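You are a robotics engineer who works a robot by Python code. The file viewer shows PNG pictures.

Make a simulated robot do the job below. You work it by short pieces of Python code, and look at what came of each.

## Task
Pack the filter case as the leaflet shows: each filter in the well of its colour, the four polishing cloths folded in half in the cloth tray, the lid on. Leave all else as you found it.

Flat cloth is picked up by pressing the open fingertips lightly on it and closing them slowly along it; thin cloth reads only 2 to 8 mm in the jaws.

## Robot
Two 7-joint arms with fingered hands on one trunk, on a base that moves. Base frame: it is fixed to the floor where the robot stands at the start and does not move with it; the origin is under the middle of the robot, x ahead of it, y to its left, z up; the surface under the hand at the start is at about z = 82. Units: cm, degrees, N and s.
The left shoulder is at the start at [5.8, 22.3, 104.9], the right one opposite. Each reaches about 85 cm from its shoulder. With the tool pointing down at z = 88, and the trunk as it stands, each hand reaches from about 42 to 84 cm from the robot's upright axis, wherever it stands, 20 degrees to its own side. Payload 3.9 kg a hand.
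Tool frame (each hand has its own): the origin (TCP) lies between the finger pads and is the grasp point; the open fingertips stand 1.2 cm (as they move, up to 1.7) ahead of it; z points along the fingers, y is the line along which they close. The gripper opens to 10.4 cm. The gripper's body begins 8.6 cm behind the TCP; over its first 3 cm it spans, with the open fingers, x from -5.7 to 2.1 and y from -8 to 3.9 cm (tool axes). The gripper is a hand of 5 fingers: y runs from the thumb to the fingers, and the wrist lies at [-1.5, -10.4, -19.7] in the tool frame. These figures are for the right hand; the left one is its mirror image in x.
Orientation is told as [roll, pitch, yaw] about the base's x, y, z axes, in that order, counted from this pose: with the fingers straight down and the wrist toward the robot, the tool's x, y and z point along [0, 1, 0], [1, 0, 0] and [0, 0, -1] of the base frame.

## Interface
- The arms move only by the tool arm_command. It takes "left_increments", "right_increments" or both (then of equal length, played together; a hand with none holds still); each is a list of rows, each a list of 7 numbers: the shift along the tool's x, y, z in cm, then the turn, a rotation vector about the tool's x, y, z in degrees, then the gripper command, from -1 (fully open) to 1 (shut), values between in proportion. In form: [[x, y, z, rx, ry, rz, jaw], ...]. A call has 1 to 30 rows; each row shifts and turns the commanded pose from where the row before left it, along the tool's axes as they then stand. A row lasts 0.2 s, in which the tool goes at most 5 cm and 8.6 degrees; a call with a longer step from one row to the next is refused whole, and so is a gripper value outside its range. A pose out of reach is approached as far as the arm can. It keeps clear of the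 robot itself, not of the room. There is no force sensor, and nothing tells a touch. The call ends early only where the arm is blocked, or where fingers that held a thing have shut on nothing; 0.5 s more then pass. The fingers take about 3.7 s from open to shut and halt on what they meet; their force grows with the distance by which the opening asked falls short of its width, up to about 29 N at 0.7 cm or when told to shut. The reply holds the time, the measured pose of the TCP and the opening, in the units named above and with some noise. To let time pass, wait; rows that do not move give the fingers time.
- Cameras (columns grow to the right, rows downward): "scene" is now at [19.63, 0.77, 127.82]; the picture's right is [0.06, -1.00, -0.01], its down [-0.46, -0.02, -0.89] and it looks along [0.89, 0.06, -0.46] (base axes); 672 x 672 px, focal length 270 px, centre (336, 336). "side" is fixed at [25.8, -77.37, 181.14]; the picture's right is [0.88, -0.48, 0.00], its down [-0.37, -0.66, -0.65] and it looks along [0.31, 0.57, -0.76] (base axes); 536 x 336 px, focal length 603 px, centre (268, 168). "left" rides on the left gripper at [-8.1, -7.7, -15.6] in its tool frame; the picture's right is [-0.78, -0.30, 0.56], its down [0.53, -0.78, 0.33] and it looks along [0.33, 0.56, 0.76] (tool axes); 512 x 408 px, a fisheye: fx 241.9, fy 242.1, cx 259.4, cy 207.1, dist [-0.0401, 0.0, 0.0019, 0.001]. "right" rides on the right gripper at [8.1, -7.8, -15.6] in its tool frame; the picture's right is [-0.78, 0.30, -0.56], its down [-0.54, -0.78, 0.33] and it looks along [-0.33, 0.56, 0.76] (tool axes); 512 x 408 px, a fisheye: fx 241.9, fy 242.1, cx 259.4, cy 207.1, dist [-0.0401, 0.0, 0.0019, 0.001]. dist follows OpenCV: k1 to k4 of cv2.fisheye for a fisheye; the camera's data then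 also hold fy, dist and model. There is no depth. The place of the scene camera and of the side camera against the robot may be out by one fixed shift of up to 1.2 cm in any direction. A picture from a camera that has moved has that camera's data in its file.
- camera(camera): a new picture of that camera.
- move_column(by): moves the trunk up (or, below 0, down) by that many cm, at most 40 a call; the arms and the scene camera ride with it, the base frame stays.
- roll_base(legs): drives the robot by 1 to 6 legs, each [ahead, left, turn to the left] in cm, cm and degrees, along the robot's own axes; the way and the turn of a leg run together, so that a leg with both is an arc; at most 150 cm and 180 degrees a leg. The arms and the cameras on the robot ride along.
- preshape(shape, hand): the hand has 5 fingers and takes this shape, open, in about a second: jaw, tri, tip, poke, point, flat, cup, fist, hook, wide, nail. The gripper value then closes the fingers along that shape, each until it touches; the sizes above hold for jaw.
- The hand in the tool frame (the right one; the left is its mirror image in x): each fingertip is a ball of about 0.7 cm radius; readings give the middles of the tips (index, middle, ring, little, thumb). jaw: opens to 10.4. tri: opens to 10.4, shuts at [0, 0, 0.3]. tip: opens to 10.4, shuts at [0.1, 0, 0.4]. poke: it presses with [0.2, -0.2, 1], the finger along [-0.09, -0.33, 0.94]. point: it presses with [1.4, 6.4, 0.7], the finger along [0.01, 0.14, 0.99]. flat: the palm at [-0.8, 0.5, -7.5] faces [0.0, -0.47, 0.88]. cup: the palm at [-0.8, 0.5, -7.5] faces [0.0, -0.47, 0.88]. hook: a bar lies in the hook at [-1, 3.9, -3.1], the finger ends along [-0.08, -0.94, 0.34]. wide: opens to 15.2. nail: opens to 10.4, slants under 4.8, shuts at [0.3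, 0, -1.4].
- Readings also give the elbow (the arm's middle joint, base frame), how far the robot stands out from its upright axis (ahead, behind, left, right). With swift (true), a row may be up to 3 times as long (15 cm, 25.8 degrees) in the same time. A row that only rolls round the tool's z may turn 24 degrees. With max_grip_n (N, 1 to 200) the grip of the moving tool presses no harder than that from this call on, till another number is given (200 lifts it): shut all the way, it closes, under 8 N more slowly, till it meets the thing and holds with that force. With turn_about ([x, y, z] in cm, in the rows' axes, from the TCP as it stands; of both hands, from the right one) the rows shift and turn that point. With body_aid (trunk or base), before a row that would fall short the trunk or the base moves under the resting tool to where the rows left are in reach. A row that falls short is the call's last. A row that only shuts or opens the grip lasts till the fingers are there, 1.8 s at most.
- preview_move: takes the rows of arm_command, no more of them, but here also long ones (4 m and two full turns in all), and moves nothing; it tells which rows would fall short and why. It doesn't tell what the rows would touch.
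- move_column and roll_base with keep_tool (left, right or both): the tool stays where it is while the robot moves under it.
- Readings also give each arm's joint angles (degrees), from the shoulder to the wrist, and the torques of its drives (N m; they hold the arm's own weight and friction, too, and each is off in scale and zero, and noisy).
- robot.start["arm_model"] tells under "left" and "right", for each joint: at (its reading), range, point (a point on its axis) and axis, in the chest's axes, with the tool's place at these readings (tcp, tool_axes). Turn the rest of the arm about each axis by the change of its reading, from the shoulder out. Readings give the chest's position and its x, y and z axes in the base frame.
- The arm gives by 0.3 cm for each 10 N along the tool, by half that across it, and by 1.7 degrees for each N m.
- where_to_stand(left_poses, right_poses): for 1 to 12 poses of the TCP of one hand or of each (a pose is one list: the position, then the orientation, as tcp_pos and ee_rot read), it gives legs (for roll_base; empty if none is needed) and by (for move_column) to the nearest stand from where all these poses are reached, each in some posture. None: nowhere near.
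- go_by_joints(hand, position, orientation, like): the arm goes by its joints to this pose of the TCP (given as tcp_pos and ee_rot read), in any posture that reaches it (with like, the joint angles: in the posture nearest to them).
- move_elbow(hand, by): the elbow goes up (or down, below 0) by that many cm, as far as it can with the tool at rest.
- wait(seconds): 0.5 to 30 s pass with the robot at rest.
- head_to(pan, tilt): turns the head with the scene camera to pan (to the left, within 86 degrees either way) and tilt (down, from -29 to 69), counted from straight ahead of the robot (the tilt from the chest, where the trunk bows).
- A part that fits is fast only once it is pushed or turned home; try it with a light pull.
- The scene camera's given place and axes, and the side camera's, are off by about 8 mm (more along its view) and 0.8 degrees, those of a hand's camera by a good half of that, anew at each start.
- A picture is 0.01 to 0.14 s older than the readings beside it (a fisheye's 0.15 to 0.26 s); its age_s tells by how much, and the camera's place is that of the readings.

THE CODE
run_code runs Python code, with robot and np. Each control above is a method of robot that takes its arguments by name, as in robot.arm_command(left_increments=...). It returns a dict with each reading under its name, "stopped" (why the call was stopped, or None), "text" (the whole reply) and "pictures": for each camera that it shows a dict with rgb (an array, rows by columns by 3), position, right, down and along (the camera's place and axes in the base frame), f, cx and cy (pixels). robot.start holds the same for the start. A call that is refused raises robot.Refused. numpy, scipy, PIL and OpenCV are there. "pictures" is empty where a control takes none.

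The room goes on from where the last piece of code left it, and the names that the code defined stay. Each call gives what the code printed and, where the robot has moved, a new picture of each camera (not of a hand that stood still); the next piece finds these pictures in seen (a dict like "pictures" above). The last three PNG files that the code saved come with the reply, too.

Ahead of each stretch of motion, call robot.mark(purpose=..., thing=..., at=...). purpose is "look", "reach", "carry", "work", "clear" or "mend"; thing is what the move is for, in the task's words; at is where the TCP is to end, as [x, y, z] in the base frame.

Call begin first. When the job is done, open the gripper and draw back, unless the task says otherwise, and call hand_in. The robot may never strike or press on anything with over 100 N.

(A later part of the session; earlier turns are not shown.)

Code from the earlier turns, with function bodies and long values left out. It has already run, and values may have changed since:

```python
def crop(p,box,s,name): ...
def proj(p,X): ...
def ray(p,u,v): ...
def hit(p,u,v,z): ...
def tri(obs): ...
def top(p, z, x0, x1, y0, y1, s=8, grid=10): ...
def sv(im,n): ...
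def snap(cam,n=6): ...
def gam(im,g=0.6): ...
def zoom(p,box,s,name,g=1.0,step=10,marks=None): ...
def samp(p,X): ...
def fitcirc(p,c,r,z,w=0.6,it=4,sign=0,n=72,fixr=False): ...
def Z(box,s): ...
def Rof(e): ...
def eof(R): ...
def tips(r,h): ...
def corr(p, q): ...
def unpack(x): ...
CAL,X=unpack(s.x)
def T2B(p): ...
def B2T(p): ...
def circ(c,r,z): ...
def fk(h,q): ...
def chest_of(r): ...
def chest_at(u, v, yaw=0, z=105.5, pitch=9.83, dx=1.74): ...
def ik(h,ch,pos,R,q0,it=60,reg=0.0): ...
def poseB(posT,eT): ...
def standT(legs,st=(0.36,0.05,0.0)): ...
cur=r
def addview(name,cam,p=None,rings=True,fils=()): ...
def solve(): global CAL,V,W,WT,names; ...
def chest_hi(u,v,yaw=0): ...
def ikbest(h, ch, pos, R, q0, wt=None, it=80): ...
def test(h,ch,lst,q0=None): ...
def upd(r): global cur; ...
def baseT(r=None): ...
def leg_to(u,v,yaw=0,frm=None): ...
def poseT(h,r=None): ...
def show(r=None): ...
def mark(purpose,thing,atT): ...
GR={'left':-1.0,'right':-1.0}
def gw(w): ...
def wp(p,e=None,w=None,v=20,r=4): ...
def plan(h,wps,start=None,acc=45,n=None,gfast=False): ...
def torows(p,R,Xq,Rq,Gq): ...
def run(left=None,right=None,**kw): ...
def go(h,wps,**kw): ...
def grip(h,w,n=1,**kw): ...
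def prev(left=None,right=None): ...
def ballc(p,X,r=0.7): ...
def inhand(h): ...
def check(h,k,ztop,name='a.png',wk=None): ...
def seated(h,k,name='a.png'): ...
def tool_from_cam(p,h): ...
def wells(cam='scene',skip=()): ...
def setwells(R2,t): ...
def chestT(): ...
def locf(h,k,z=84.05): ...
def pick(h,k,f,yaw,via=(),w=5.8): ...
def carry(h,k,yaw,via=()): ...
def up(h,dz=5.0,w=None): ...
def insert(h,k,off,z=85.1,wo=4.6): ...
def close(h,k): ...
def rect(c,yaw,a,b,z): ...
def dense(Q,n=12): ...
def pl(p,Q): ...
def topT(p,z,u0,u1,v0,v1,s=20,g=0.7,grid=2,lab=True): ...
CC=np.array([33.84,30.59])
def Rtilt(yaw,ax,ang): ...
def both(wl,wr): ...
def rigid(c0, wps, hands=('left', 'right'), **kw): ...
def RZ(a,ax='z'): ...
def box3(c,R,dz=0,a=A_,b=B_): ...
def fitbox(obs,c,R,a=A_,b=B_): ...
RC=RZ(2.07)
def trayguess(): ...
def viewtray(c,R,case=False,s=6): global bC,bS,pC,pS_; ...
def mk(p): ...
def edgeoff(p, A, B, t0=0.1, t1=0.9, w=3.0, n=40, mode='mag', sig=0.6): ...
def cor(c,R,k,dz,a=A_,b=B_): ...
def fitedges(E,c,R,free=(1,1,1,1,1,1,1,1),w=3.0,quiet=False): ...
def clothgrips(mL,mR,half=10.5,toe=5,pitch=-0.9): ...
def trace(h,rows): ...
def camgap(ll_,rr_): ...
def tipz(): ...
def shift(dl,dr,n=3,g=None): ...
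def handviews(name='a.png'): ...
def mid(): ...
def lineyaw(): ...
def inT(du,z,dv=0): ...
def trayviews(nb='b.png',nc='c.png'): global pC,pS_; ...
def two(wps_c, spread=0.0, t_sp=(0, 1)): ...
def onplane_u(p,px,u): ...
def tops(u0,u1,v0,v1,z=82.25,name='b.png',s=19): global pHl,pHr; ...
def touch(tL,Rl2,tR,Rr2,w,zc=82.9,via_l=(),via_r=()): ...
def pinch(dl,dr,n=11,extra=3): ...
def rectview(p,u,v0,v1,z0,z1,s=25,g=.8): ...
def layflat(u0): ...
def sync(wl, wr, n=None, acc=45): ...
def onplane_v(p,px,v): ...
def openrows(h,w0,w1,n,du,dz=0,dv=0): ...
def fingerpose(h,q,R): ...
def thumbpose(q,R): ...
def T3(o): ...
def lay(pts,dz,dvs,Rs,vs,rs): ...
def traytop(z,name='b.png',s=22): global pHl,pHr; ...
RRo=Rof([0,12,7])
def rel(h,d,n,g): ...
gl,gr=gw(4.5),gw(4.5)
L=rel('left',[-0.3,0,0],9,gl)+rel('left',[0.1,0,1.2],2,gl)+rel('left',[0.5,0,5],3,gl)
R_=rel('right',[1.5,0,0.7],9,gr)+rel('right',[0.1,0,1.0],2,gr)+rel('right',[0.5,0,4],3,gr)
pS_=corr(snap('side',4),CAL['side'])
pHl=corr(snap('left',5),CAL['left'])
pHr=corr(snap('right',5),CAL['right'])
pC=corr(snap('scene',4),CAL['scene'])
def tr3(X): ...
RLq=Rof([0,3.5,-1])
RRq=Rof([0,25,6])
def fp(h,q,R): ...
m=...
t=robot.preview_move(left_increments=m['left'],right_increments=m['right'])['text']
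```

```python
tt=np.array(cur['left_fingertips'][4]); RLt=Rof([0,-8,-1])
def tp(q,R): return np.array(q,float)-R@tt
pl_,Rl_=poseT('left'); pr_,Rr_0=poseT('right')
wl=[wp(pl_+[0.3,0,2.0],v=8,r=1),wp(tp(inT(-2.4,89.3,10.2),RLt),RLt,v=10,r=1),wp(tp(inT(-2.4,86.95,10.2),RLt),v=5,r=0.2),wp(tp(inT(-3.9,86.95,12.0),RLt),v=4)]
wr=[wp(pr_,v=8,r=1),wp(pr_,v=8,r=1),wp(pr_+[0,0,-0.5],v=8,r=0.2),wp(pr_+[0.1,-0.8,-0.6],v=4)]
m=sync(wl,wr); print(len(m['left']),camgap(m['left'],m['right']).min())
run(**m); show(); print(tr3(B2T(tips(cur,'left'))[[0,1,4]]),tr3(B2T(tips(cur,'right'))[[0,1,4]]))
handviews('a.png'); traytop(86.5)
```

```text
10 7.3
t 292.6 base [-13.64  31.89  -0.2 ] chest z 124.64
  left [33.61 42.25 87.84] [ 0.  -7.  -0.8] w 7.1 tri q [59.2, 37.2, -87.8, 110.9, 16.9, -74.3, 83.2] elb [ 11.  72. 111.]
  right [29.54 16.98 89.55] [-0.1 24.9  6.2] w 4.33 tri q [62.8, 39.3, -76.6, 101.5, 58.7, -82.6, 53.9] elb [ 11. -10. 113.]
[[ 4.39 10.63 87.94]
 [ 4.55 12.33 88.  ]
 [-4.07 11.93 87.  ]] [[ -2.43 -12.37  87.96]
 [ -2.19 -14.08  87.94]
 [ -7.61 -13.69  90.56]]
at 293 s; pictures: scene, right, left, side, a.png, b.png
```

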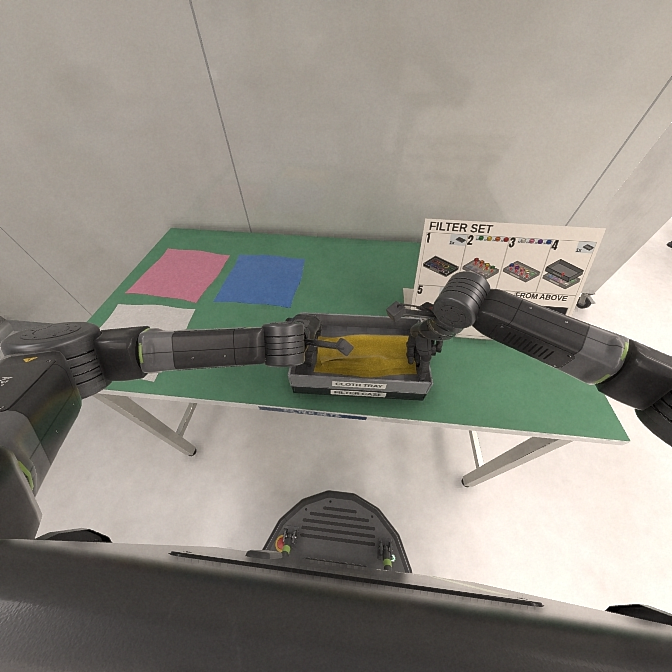

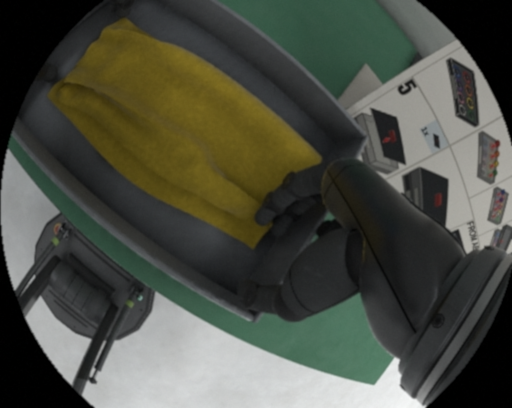

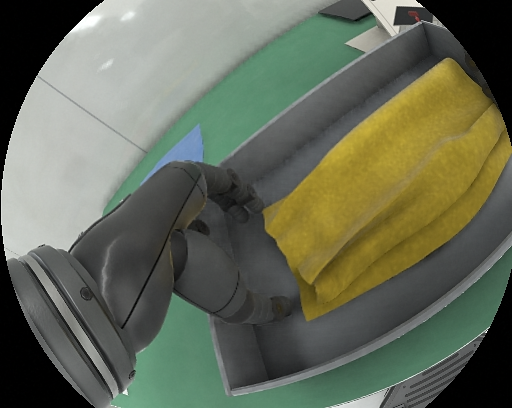

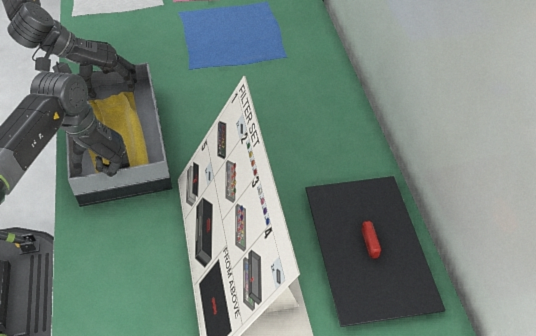

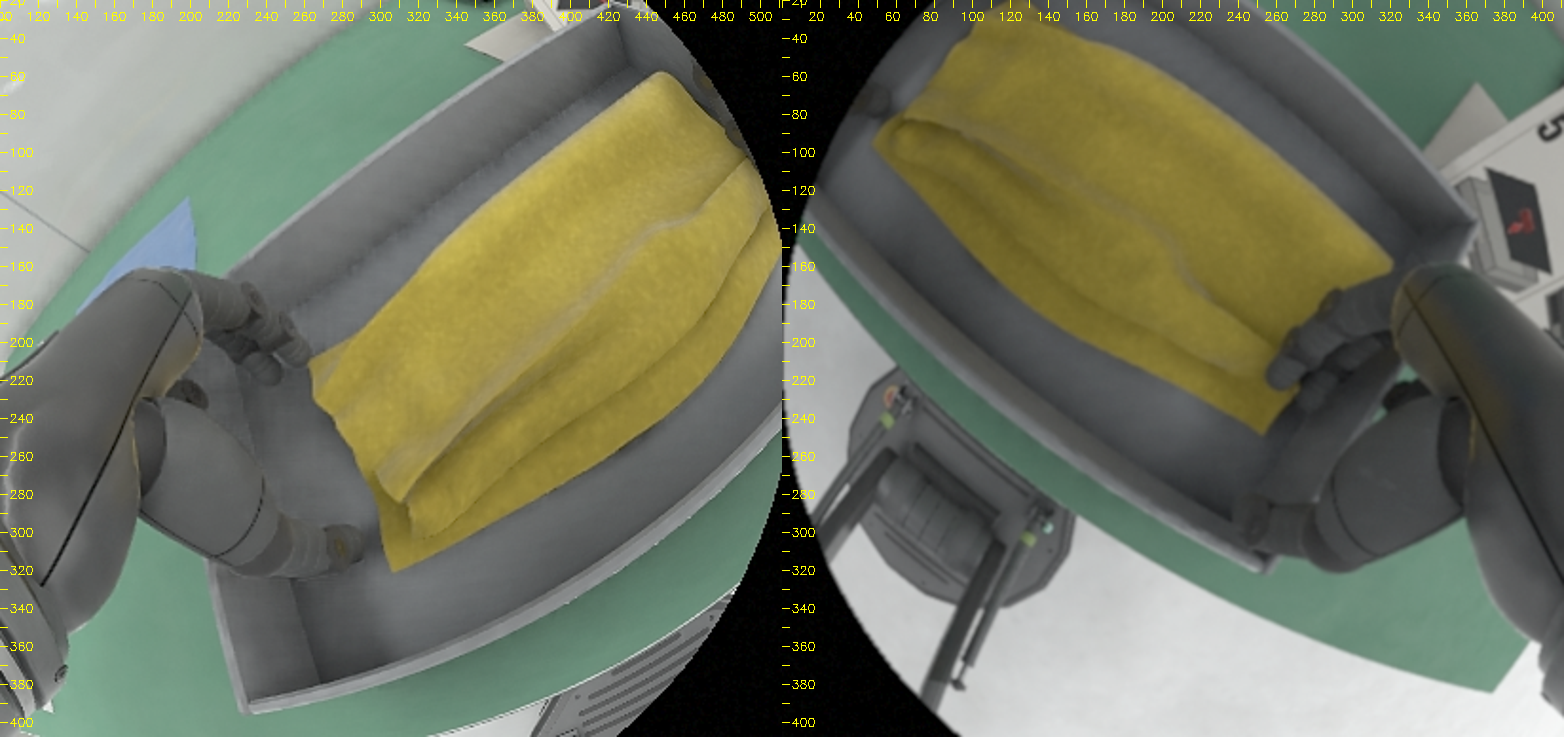

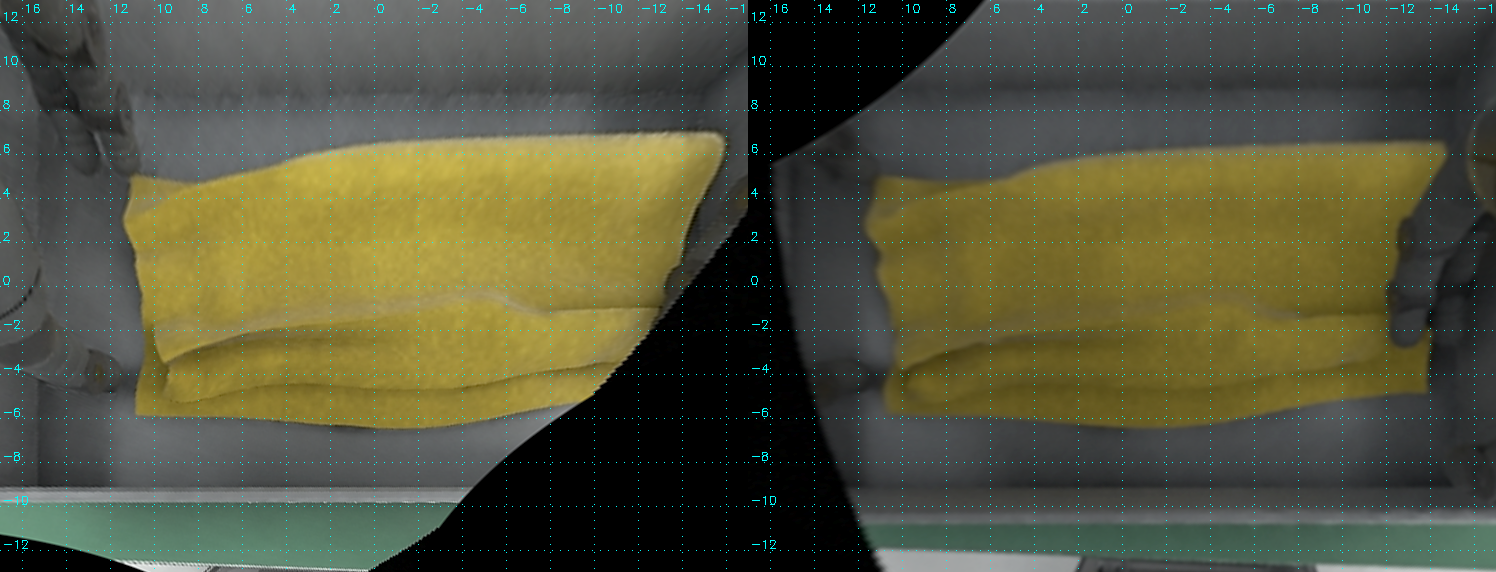

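```python
pHr=corr(snap('right',8),CAL['right']); pS_=corr(snap('side',6),CAL['side']); pC=corr(snap('scene',6),CAL['scene'])
zoom(pHr,(225,160,335,270),8,'a.png',0.5); zoom(pC,(370,320,440,390),12,'b.png',0.55); zoom(pS_,(80,130,170,190),11,'c.png',0.7)
print(cur['left_joint torques'])
```

```text
[11.08, 2.59, 3.4, 0.01, -0.15, -0.1, -0.16]
at 293 s; pictures: a.png, b.png, c.png
```

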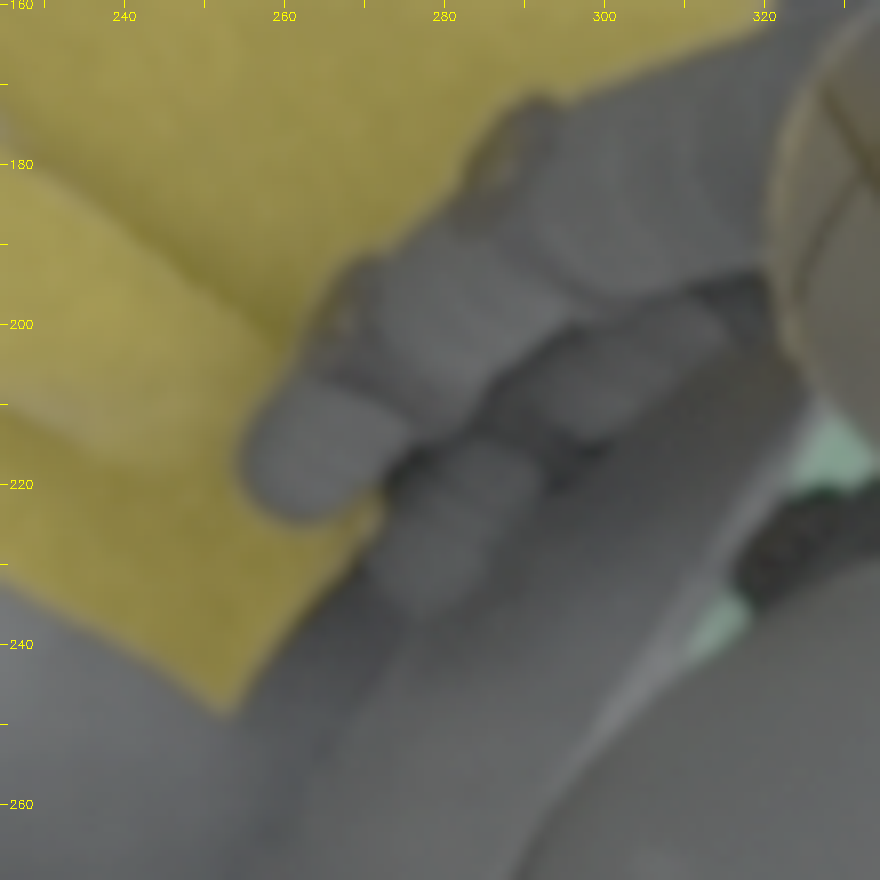

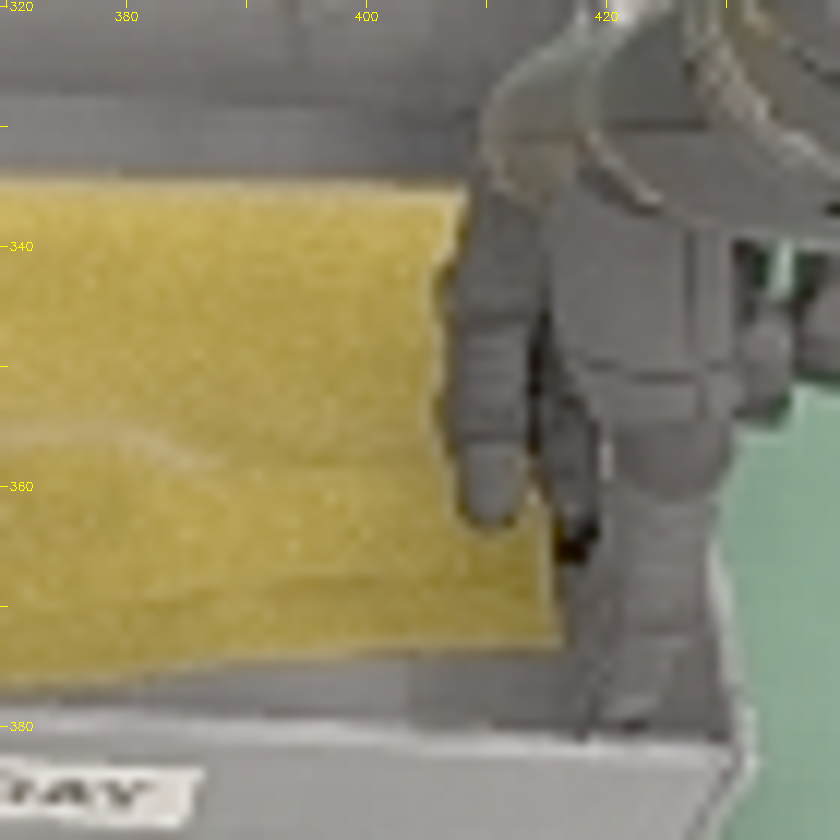

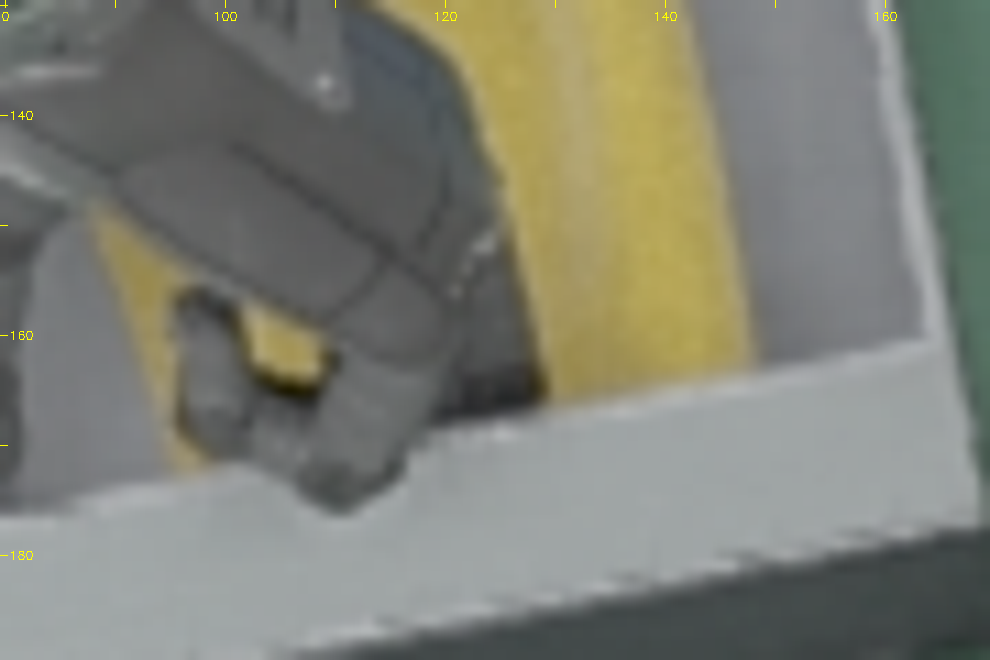

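```python
mark('clear','yellow polishing cloth',inT(-1,92))
run(left=rel('left',[0,0,4.5],4,GR['left']),right=rel('right',[0,0.2,3.0],4,GR['right'])); show()
handviews('a.png'); traytop(86.5)
pS_=corr(snap('side',4),CAL['side']); zoom(pS_,(50,20,200,200),5.5,'c.png',0.8)
```

```text
t 294.2 base [-13.64  31.9   -0.2 ] chest z 124.57
  left [33.55 42.39 92.12] [ 0.2 -7.2 -0.8] w 7.26 tri q [63.5, 38.4, -86.0, 115.5, 21.9, -78.8, 81.6] elb [ 12.  73. 113.]
  right [29.56 17.27 92.6 ] [-0.1 24.9  6.2] w 4.33 tri q [66.4, 39.7, -76.1, 103.5, 61.9, -85.5, 54.9] elb [ 12. -10. 114.]
at 294 s; pictures: scene, right, left, side, a.png, b.png, c.png
```

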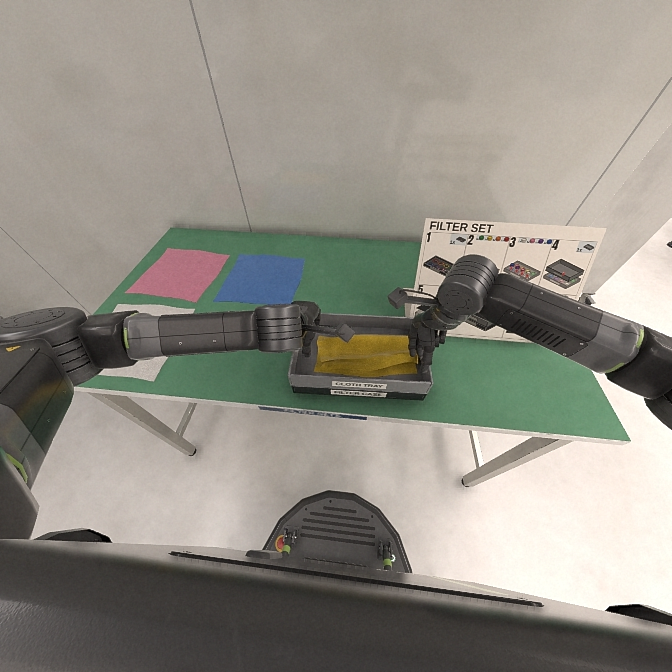

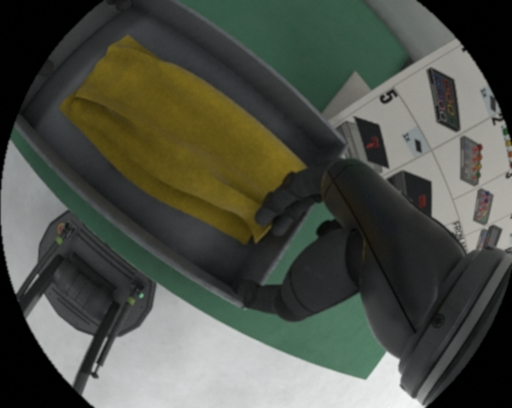

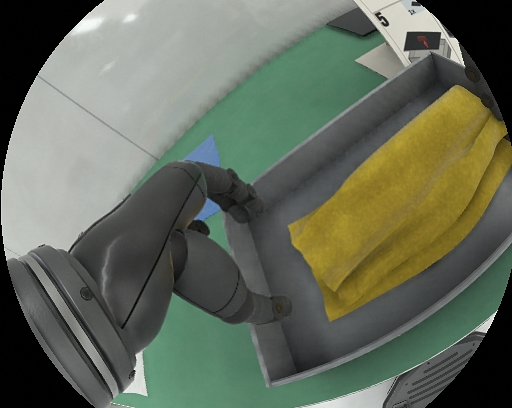

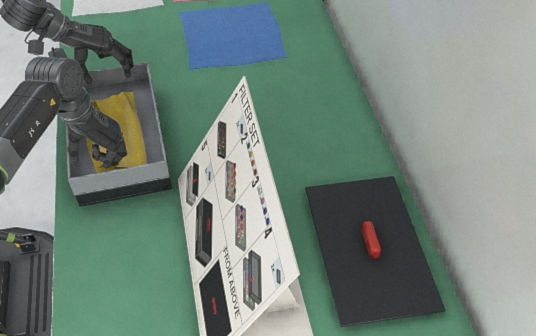

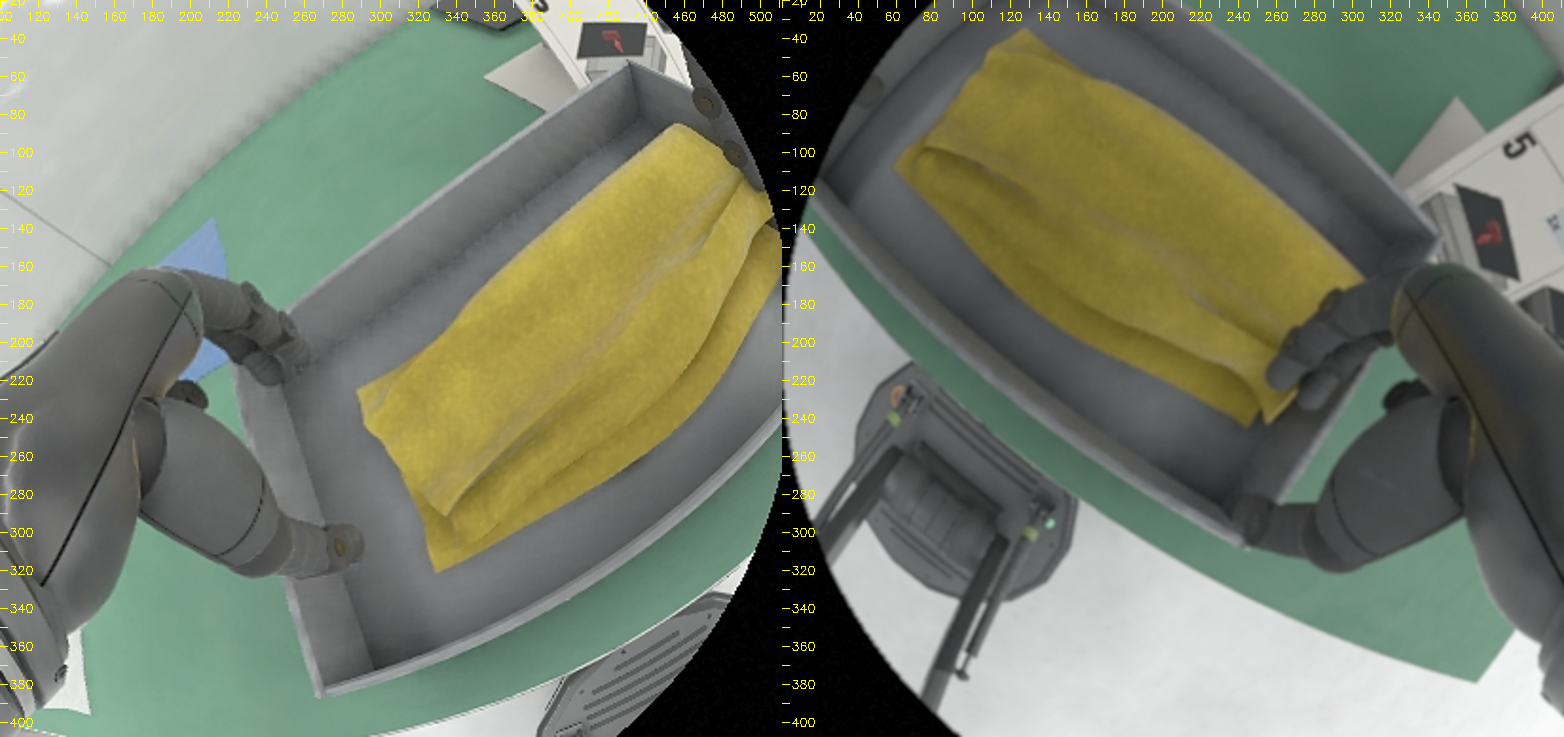

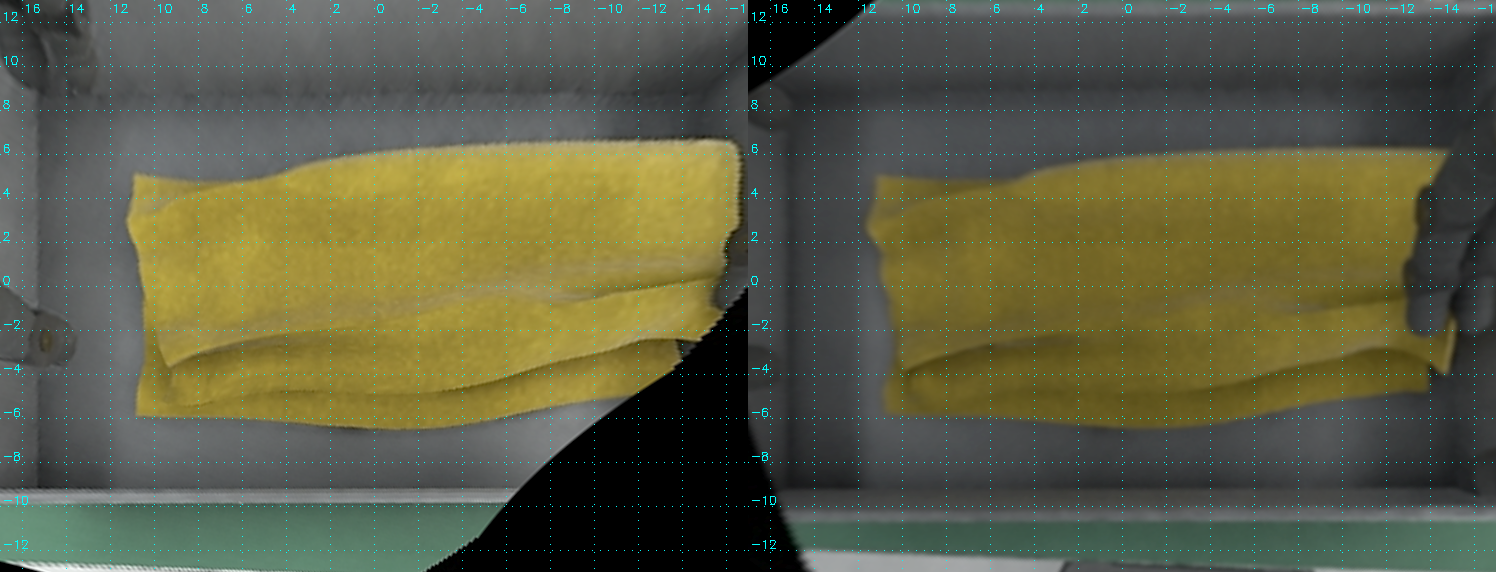

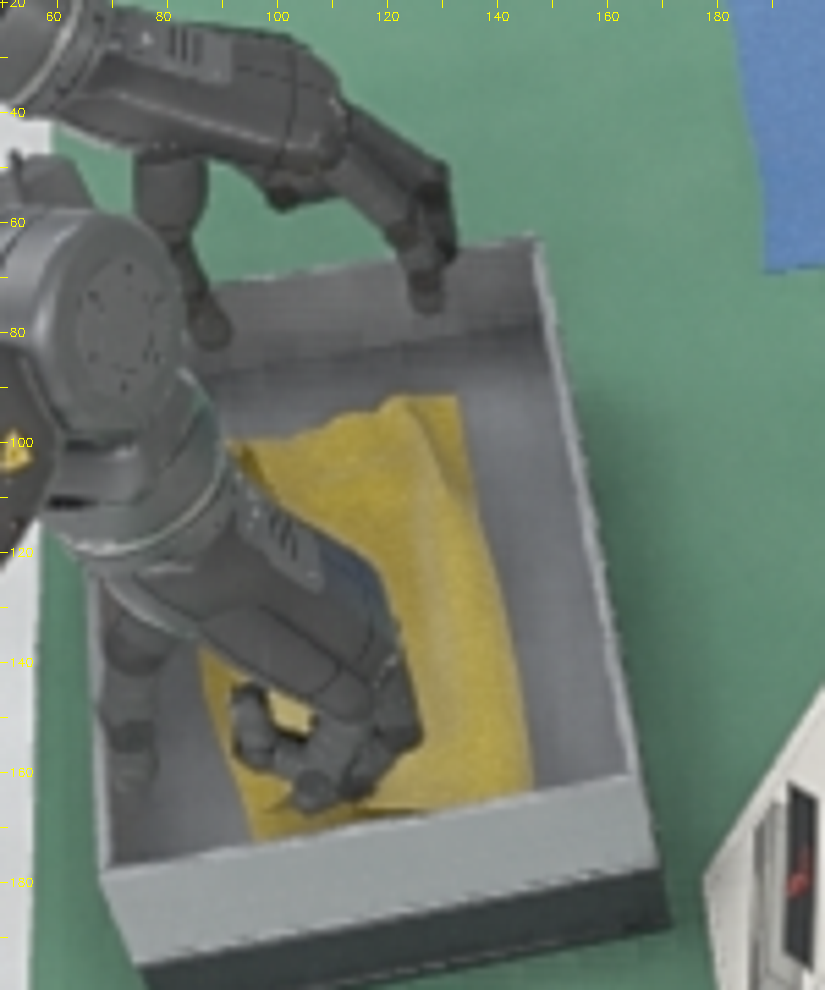

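```python
mark('mend','yellow polishing cloth',inT(-7,91))
g=-1.0
R_=rel('right',[-0.5,0.5,-2.3],3,GR['right'])+[[0,-3.05/11,0,0,0,0,g]]*11
run(right=R_); show(); print(tr3(B2T(tips(cur,'right'))[[0,1,4]]))
pHr=corr(snap('right',4),CAL['right']); zoom(pHr,(205,130,335,270),7,'a.png',0.55); traytop(86.5)
```

```text
t 297.4 base [-13.64  31.89  -0.2 ] chest z 124.57
  left [33.53 42.36 92.09] [ 0.2 -7.2 -0.9] w 7.26 tri q [63.5, 38.4, -86.0, 115.4, 21.9, -78.7, 81.6] elb [ 12.  73. 113.]
  right [26.28 17.42 91.62] [-0.1 24.9  6.2] w 9.69 tri q [63.7, 42.0, -76.5, 110.3, 59.6, -86.0, 59.3] elb [ 11. -11. 114.]
[[ -2.99 -11.63  88.9 ]
 [ -2.75 -13.26  88.7 ]
 [-13.59 -13.31  93.9 ]]
at 302 s; pictures: scene, right, side, a.png, b.png
```

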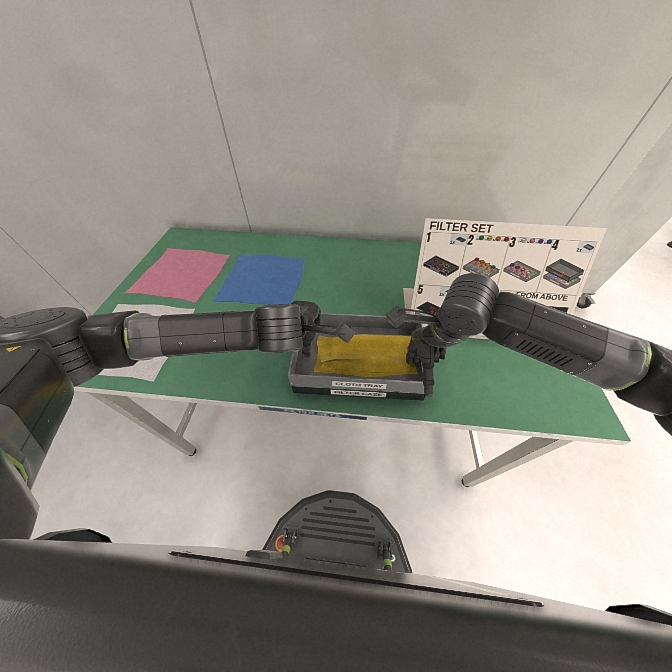

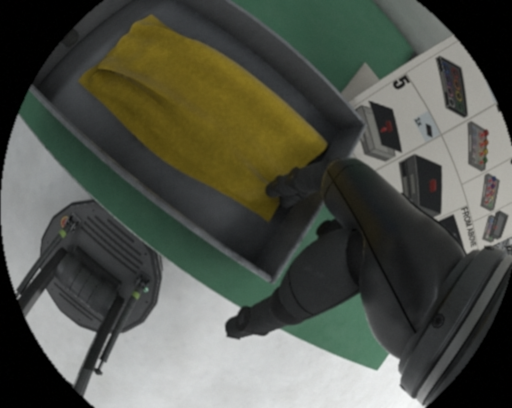

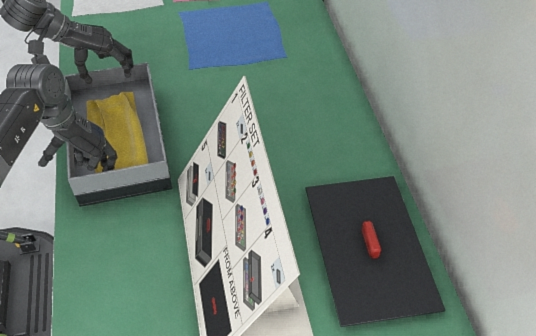

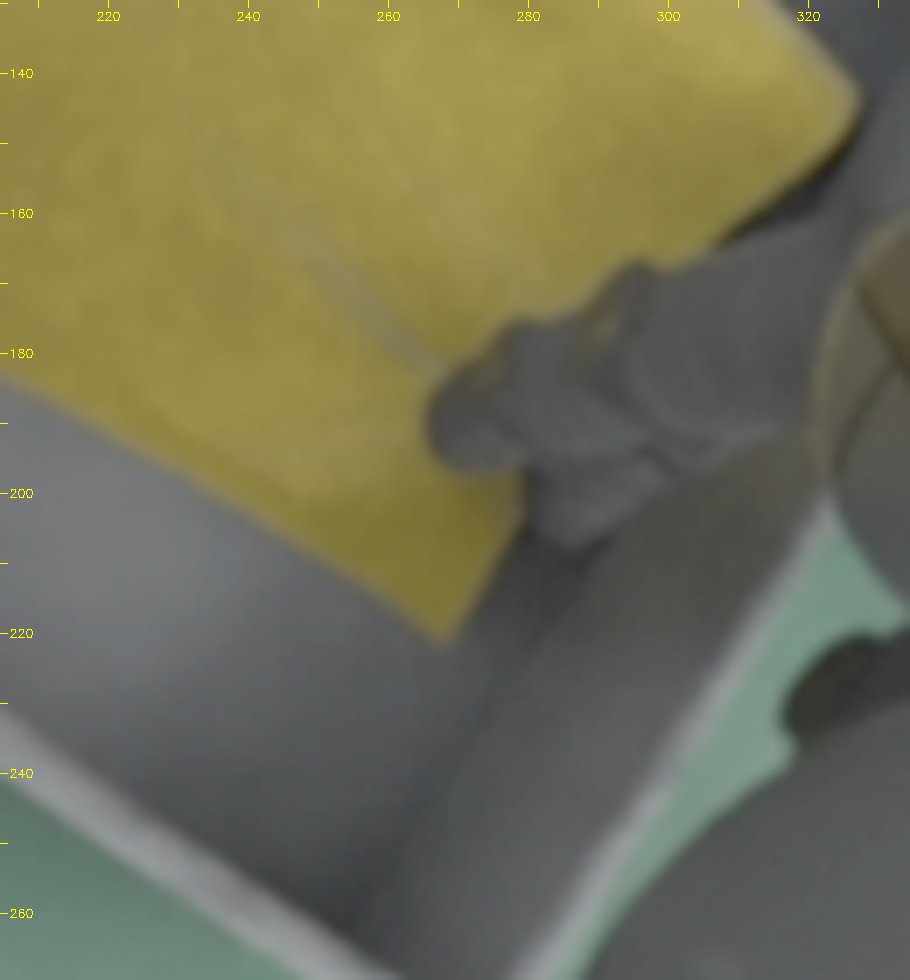

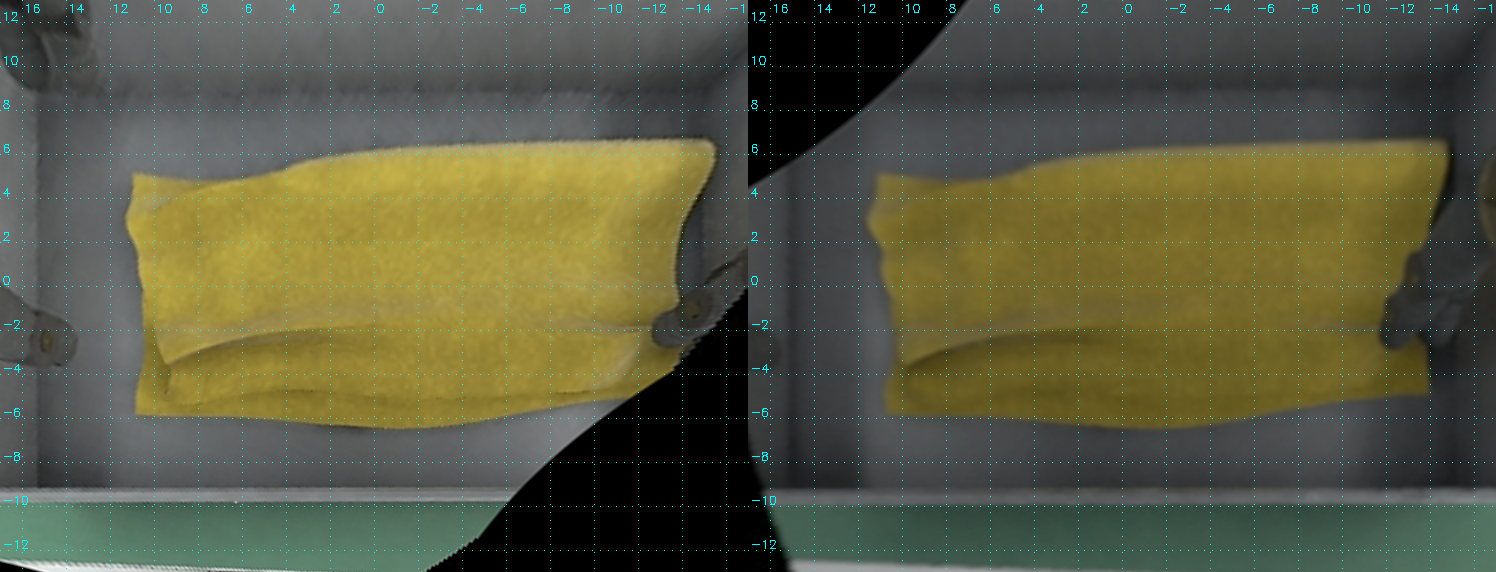

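```python
mark('clear','yellow polishing cloth',inT(-7,96))
run(right=rel('right',[0,0.3,4.0],4,-1.0)); show()
handviews('a.png'); traytop(86.5)
pS_=corr(snap('side',4),CAL['side']); zoom(pS_,(50,20,200,200),5.5,'c.png',0.8)
```

```text
t 304.6 base [-13.64  31.89  -0.2 ] chest z 124.57
  left [33.53 42.37 92.08] [ 0.2 -7.2 -0.9] w 7.26 tri q [63.5, 38.4, -86.0, 115.4, 21.9, -78.7, 81.6] elb [ 12.  73. 113.]
  right [26.22 17.7  95.65] [-0.1 24.9  6.2] w 9.69 tri q [67.2, 41.9, -73.8, 112.4, 63.7, -90.7, 60.0] elb [ 12. -11. 115.]
at 313 s; pictures: scene, right, side, a.png, b.png, c.png
```

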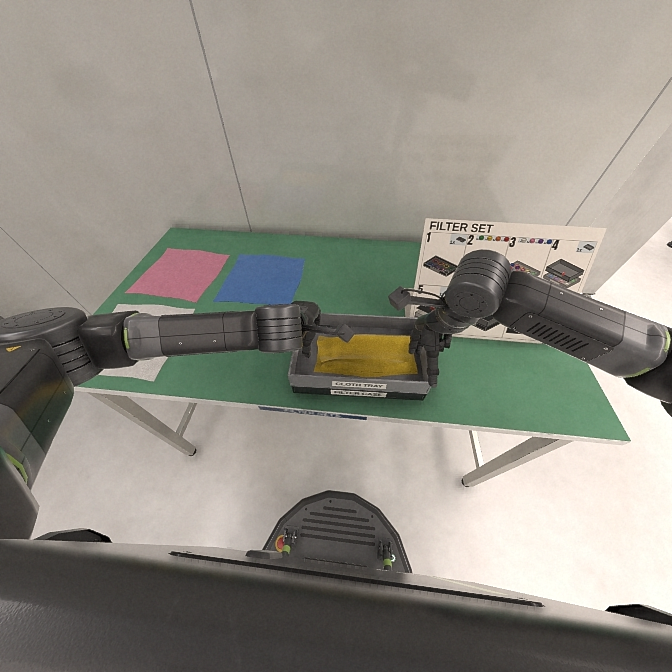

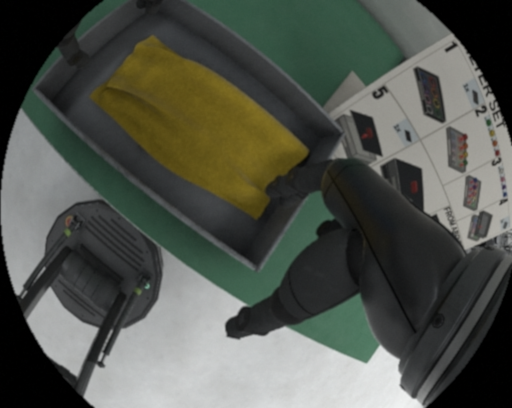

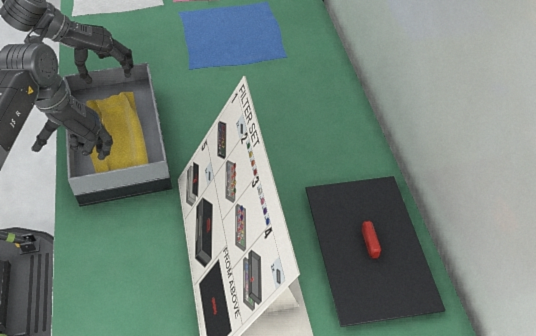

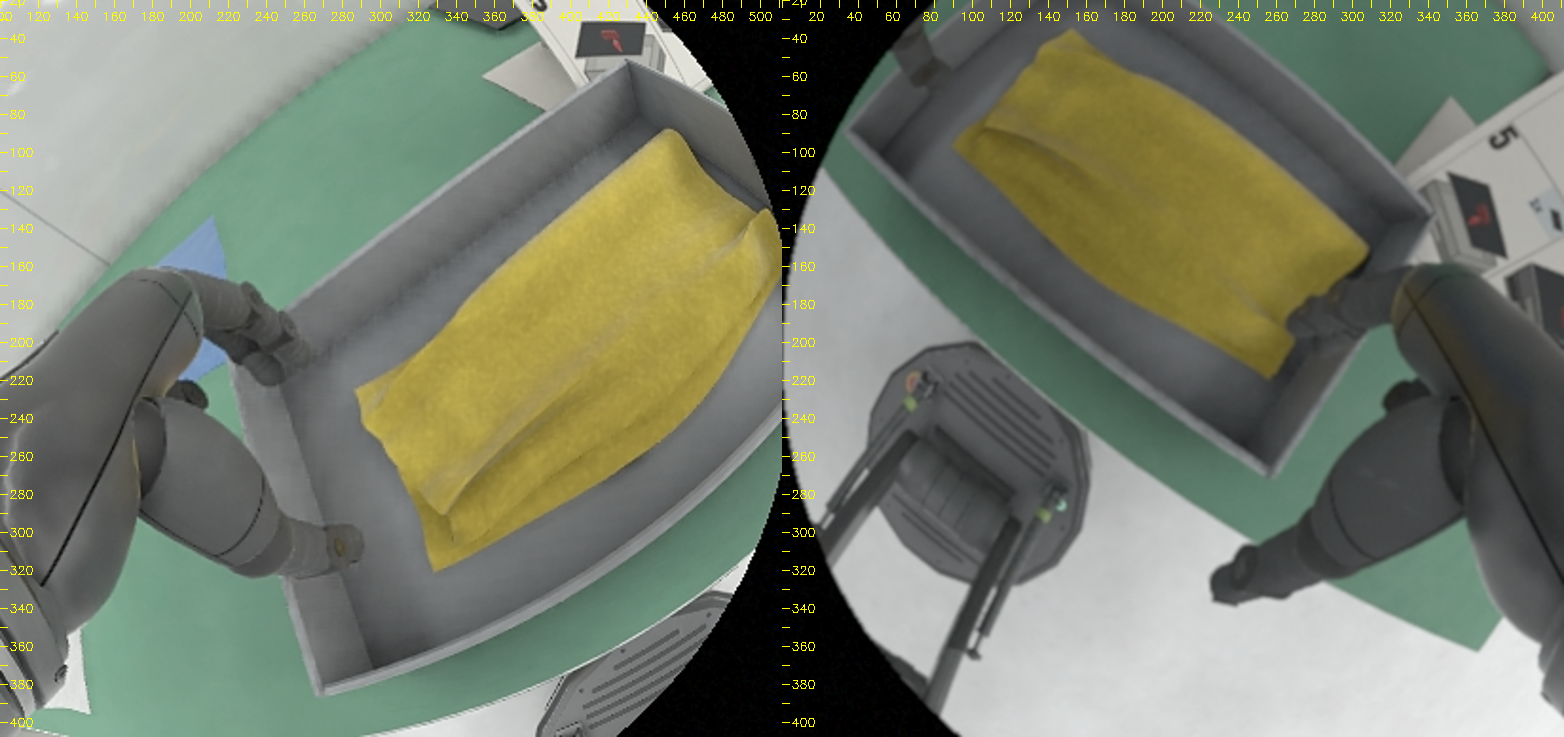

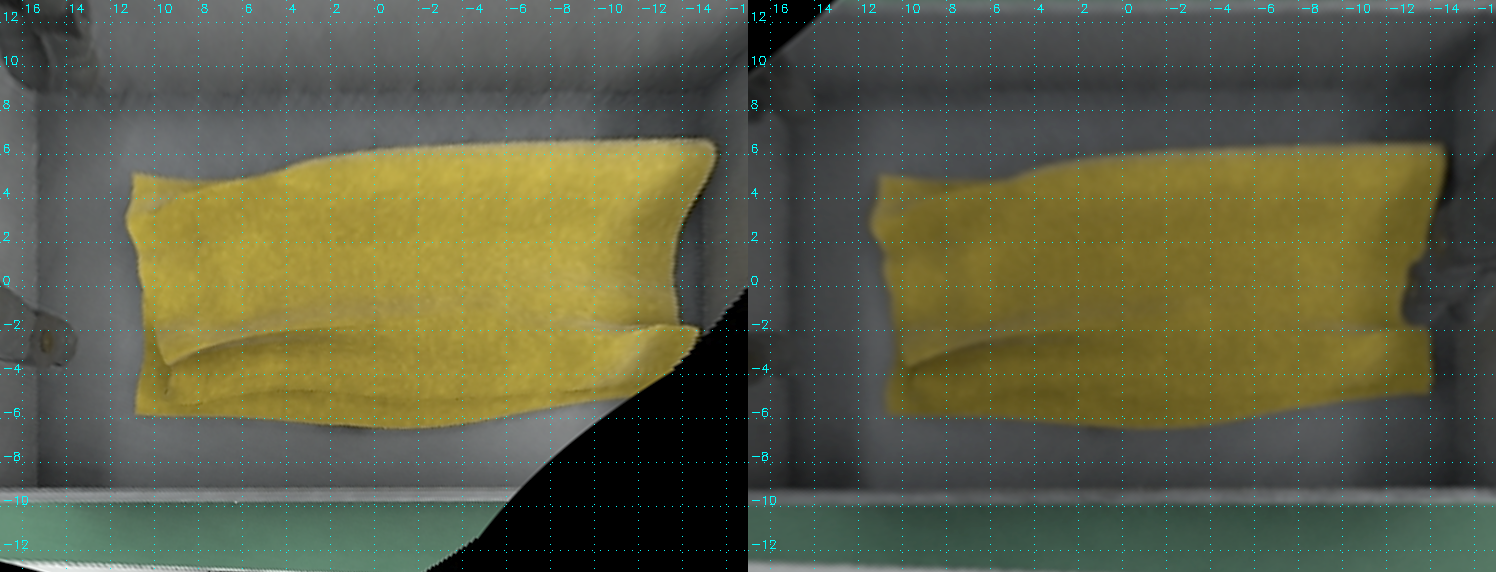

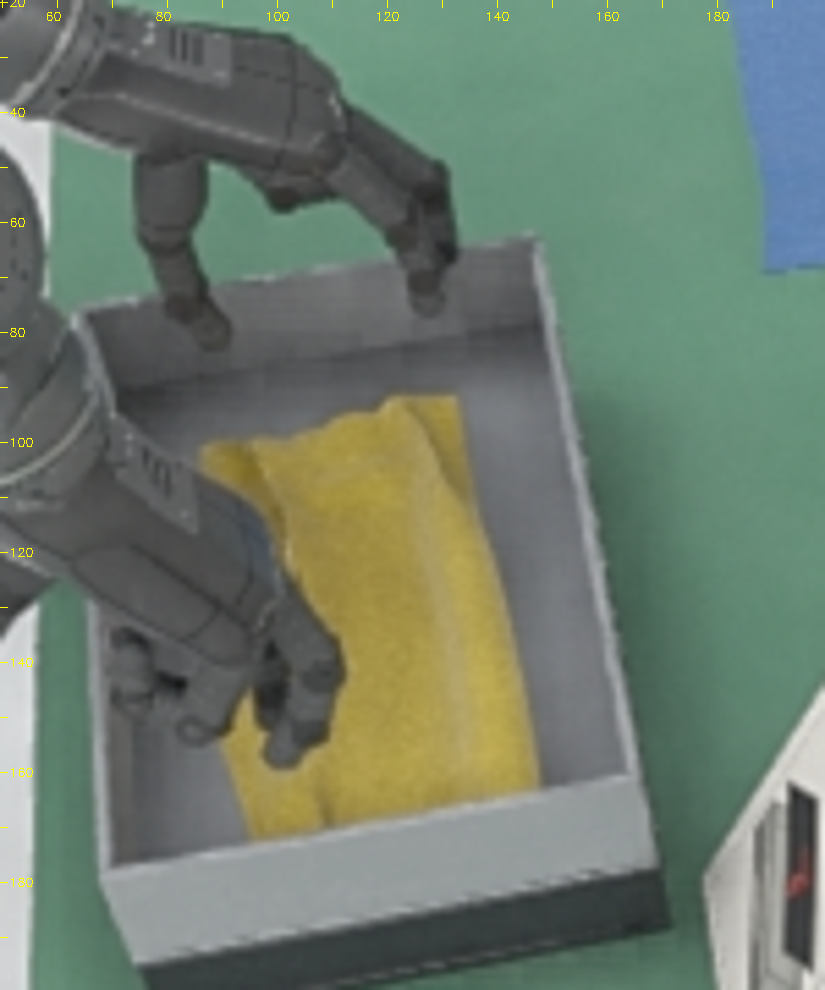

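```python
mark('reach','blue polishing cloth',[55,65,88])
RLp=Rof([0,0.7,-5]); RRp=Rof([0,0.7,5])
pl_,_=poseT('left'); pr_,_=poseT('right')
m=sync([wp(pl_+[0.5,0.3,3],v=14,r=2),wp([37,44.5,97],RLp,v=18)],[wp(pr_+[3,1.5,1],v=14,r=2),wp([37,23.0,97],RRp,v=18)])
print(len(m['left']),camgap(m['left'],m['right']).min()); run(**m)
for h in ['left','right']: upd(robot.preshape(shape='tip',hand=h)); GR[h]=-1.0
upd(robot.roll_base(legs=[leg_to(-6,62,0)])); show(); print(cur['left_fingertips'],cur['right_fingertips'])
tops(46,82,47,83,s=19)
```

```text
7 6.2
t 321.1 base [-6.08 61.57  0.2 ] chest z 124.66
  left [44.53 74.46 96.96] [-0.2  0.8 -4.9] w 10.39 tip q [71.1, 40.2, -80.0, 107.8, 43.1, -75.0, 64.9] elb [ 20. 104. 116.]
  right [44.64 52.9  96.92] [-0.2  0.8  5. ] w 9.67 tip q [68.4, 33.3, -76.6, 105.5, 39.9, -79.9, 65.5] elb [ 22.  23. 114.]
[[0.0, 5.76, 0.16], [0.88, -0.42, -4.65], [2.46, -0.68, -5.5], [3.77, -0.81, -6.3], [-0.01, -5.93, 0.22]] [[0.01, 5.76, 0.25], [-0.86, -0.49, -4.8], [-2.51, -0.77, -5.6], [-3.69, -0.97, -6.2], [0.02, -6.02, 0.16]]
at 324 s; pictures: scene, right, left, side, b.png
```

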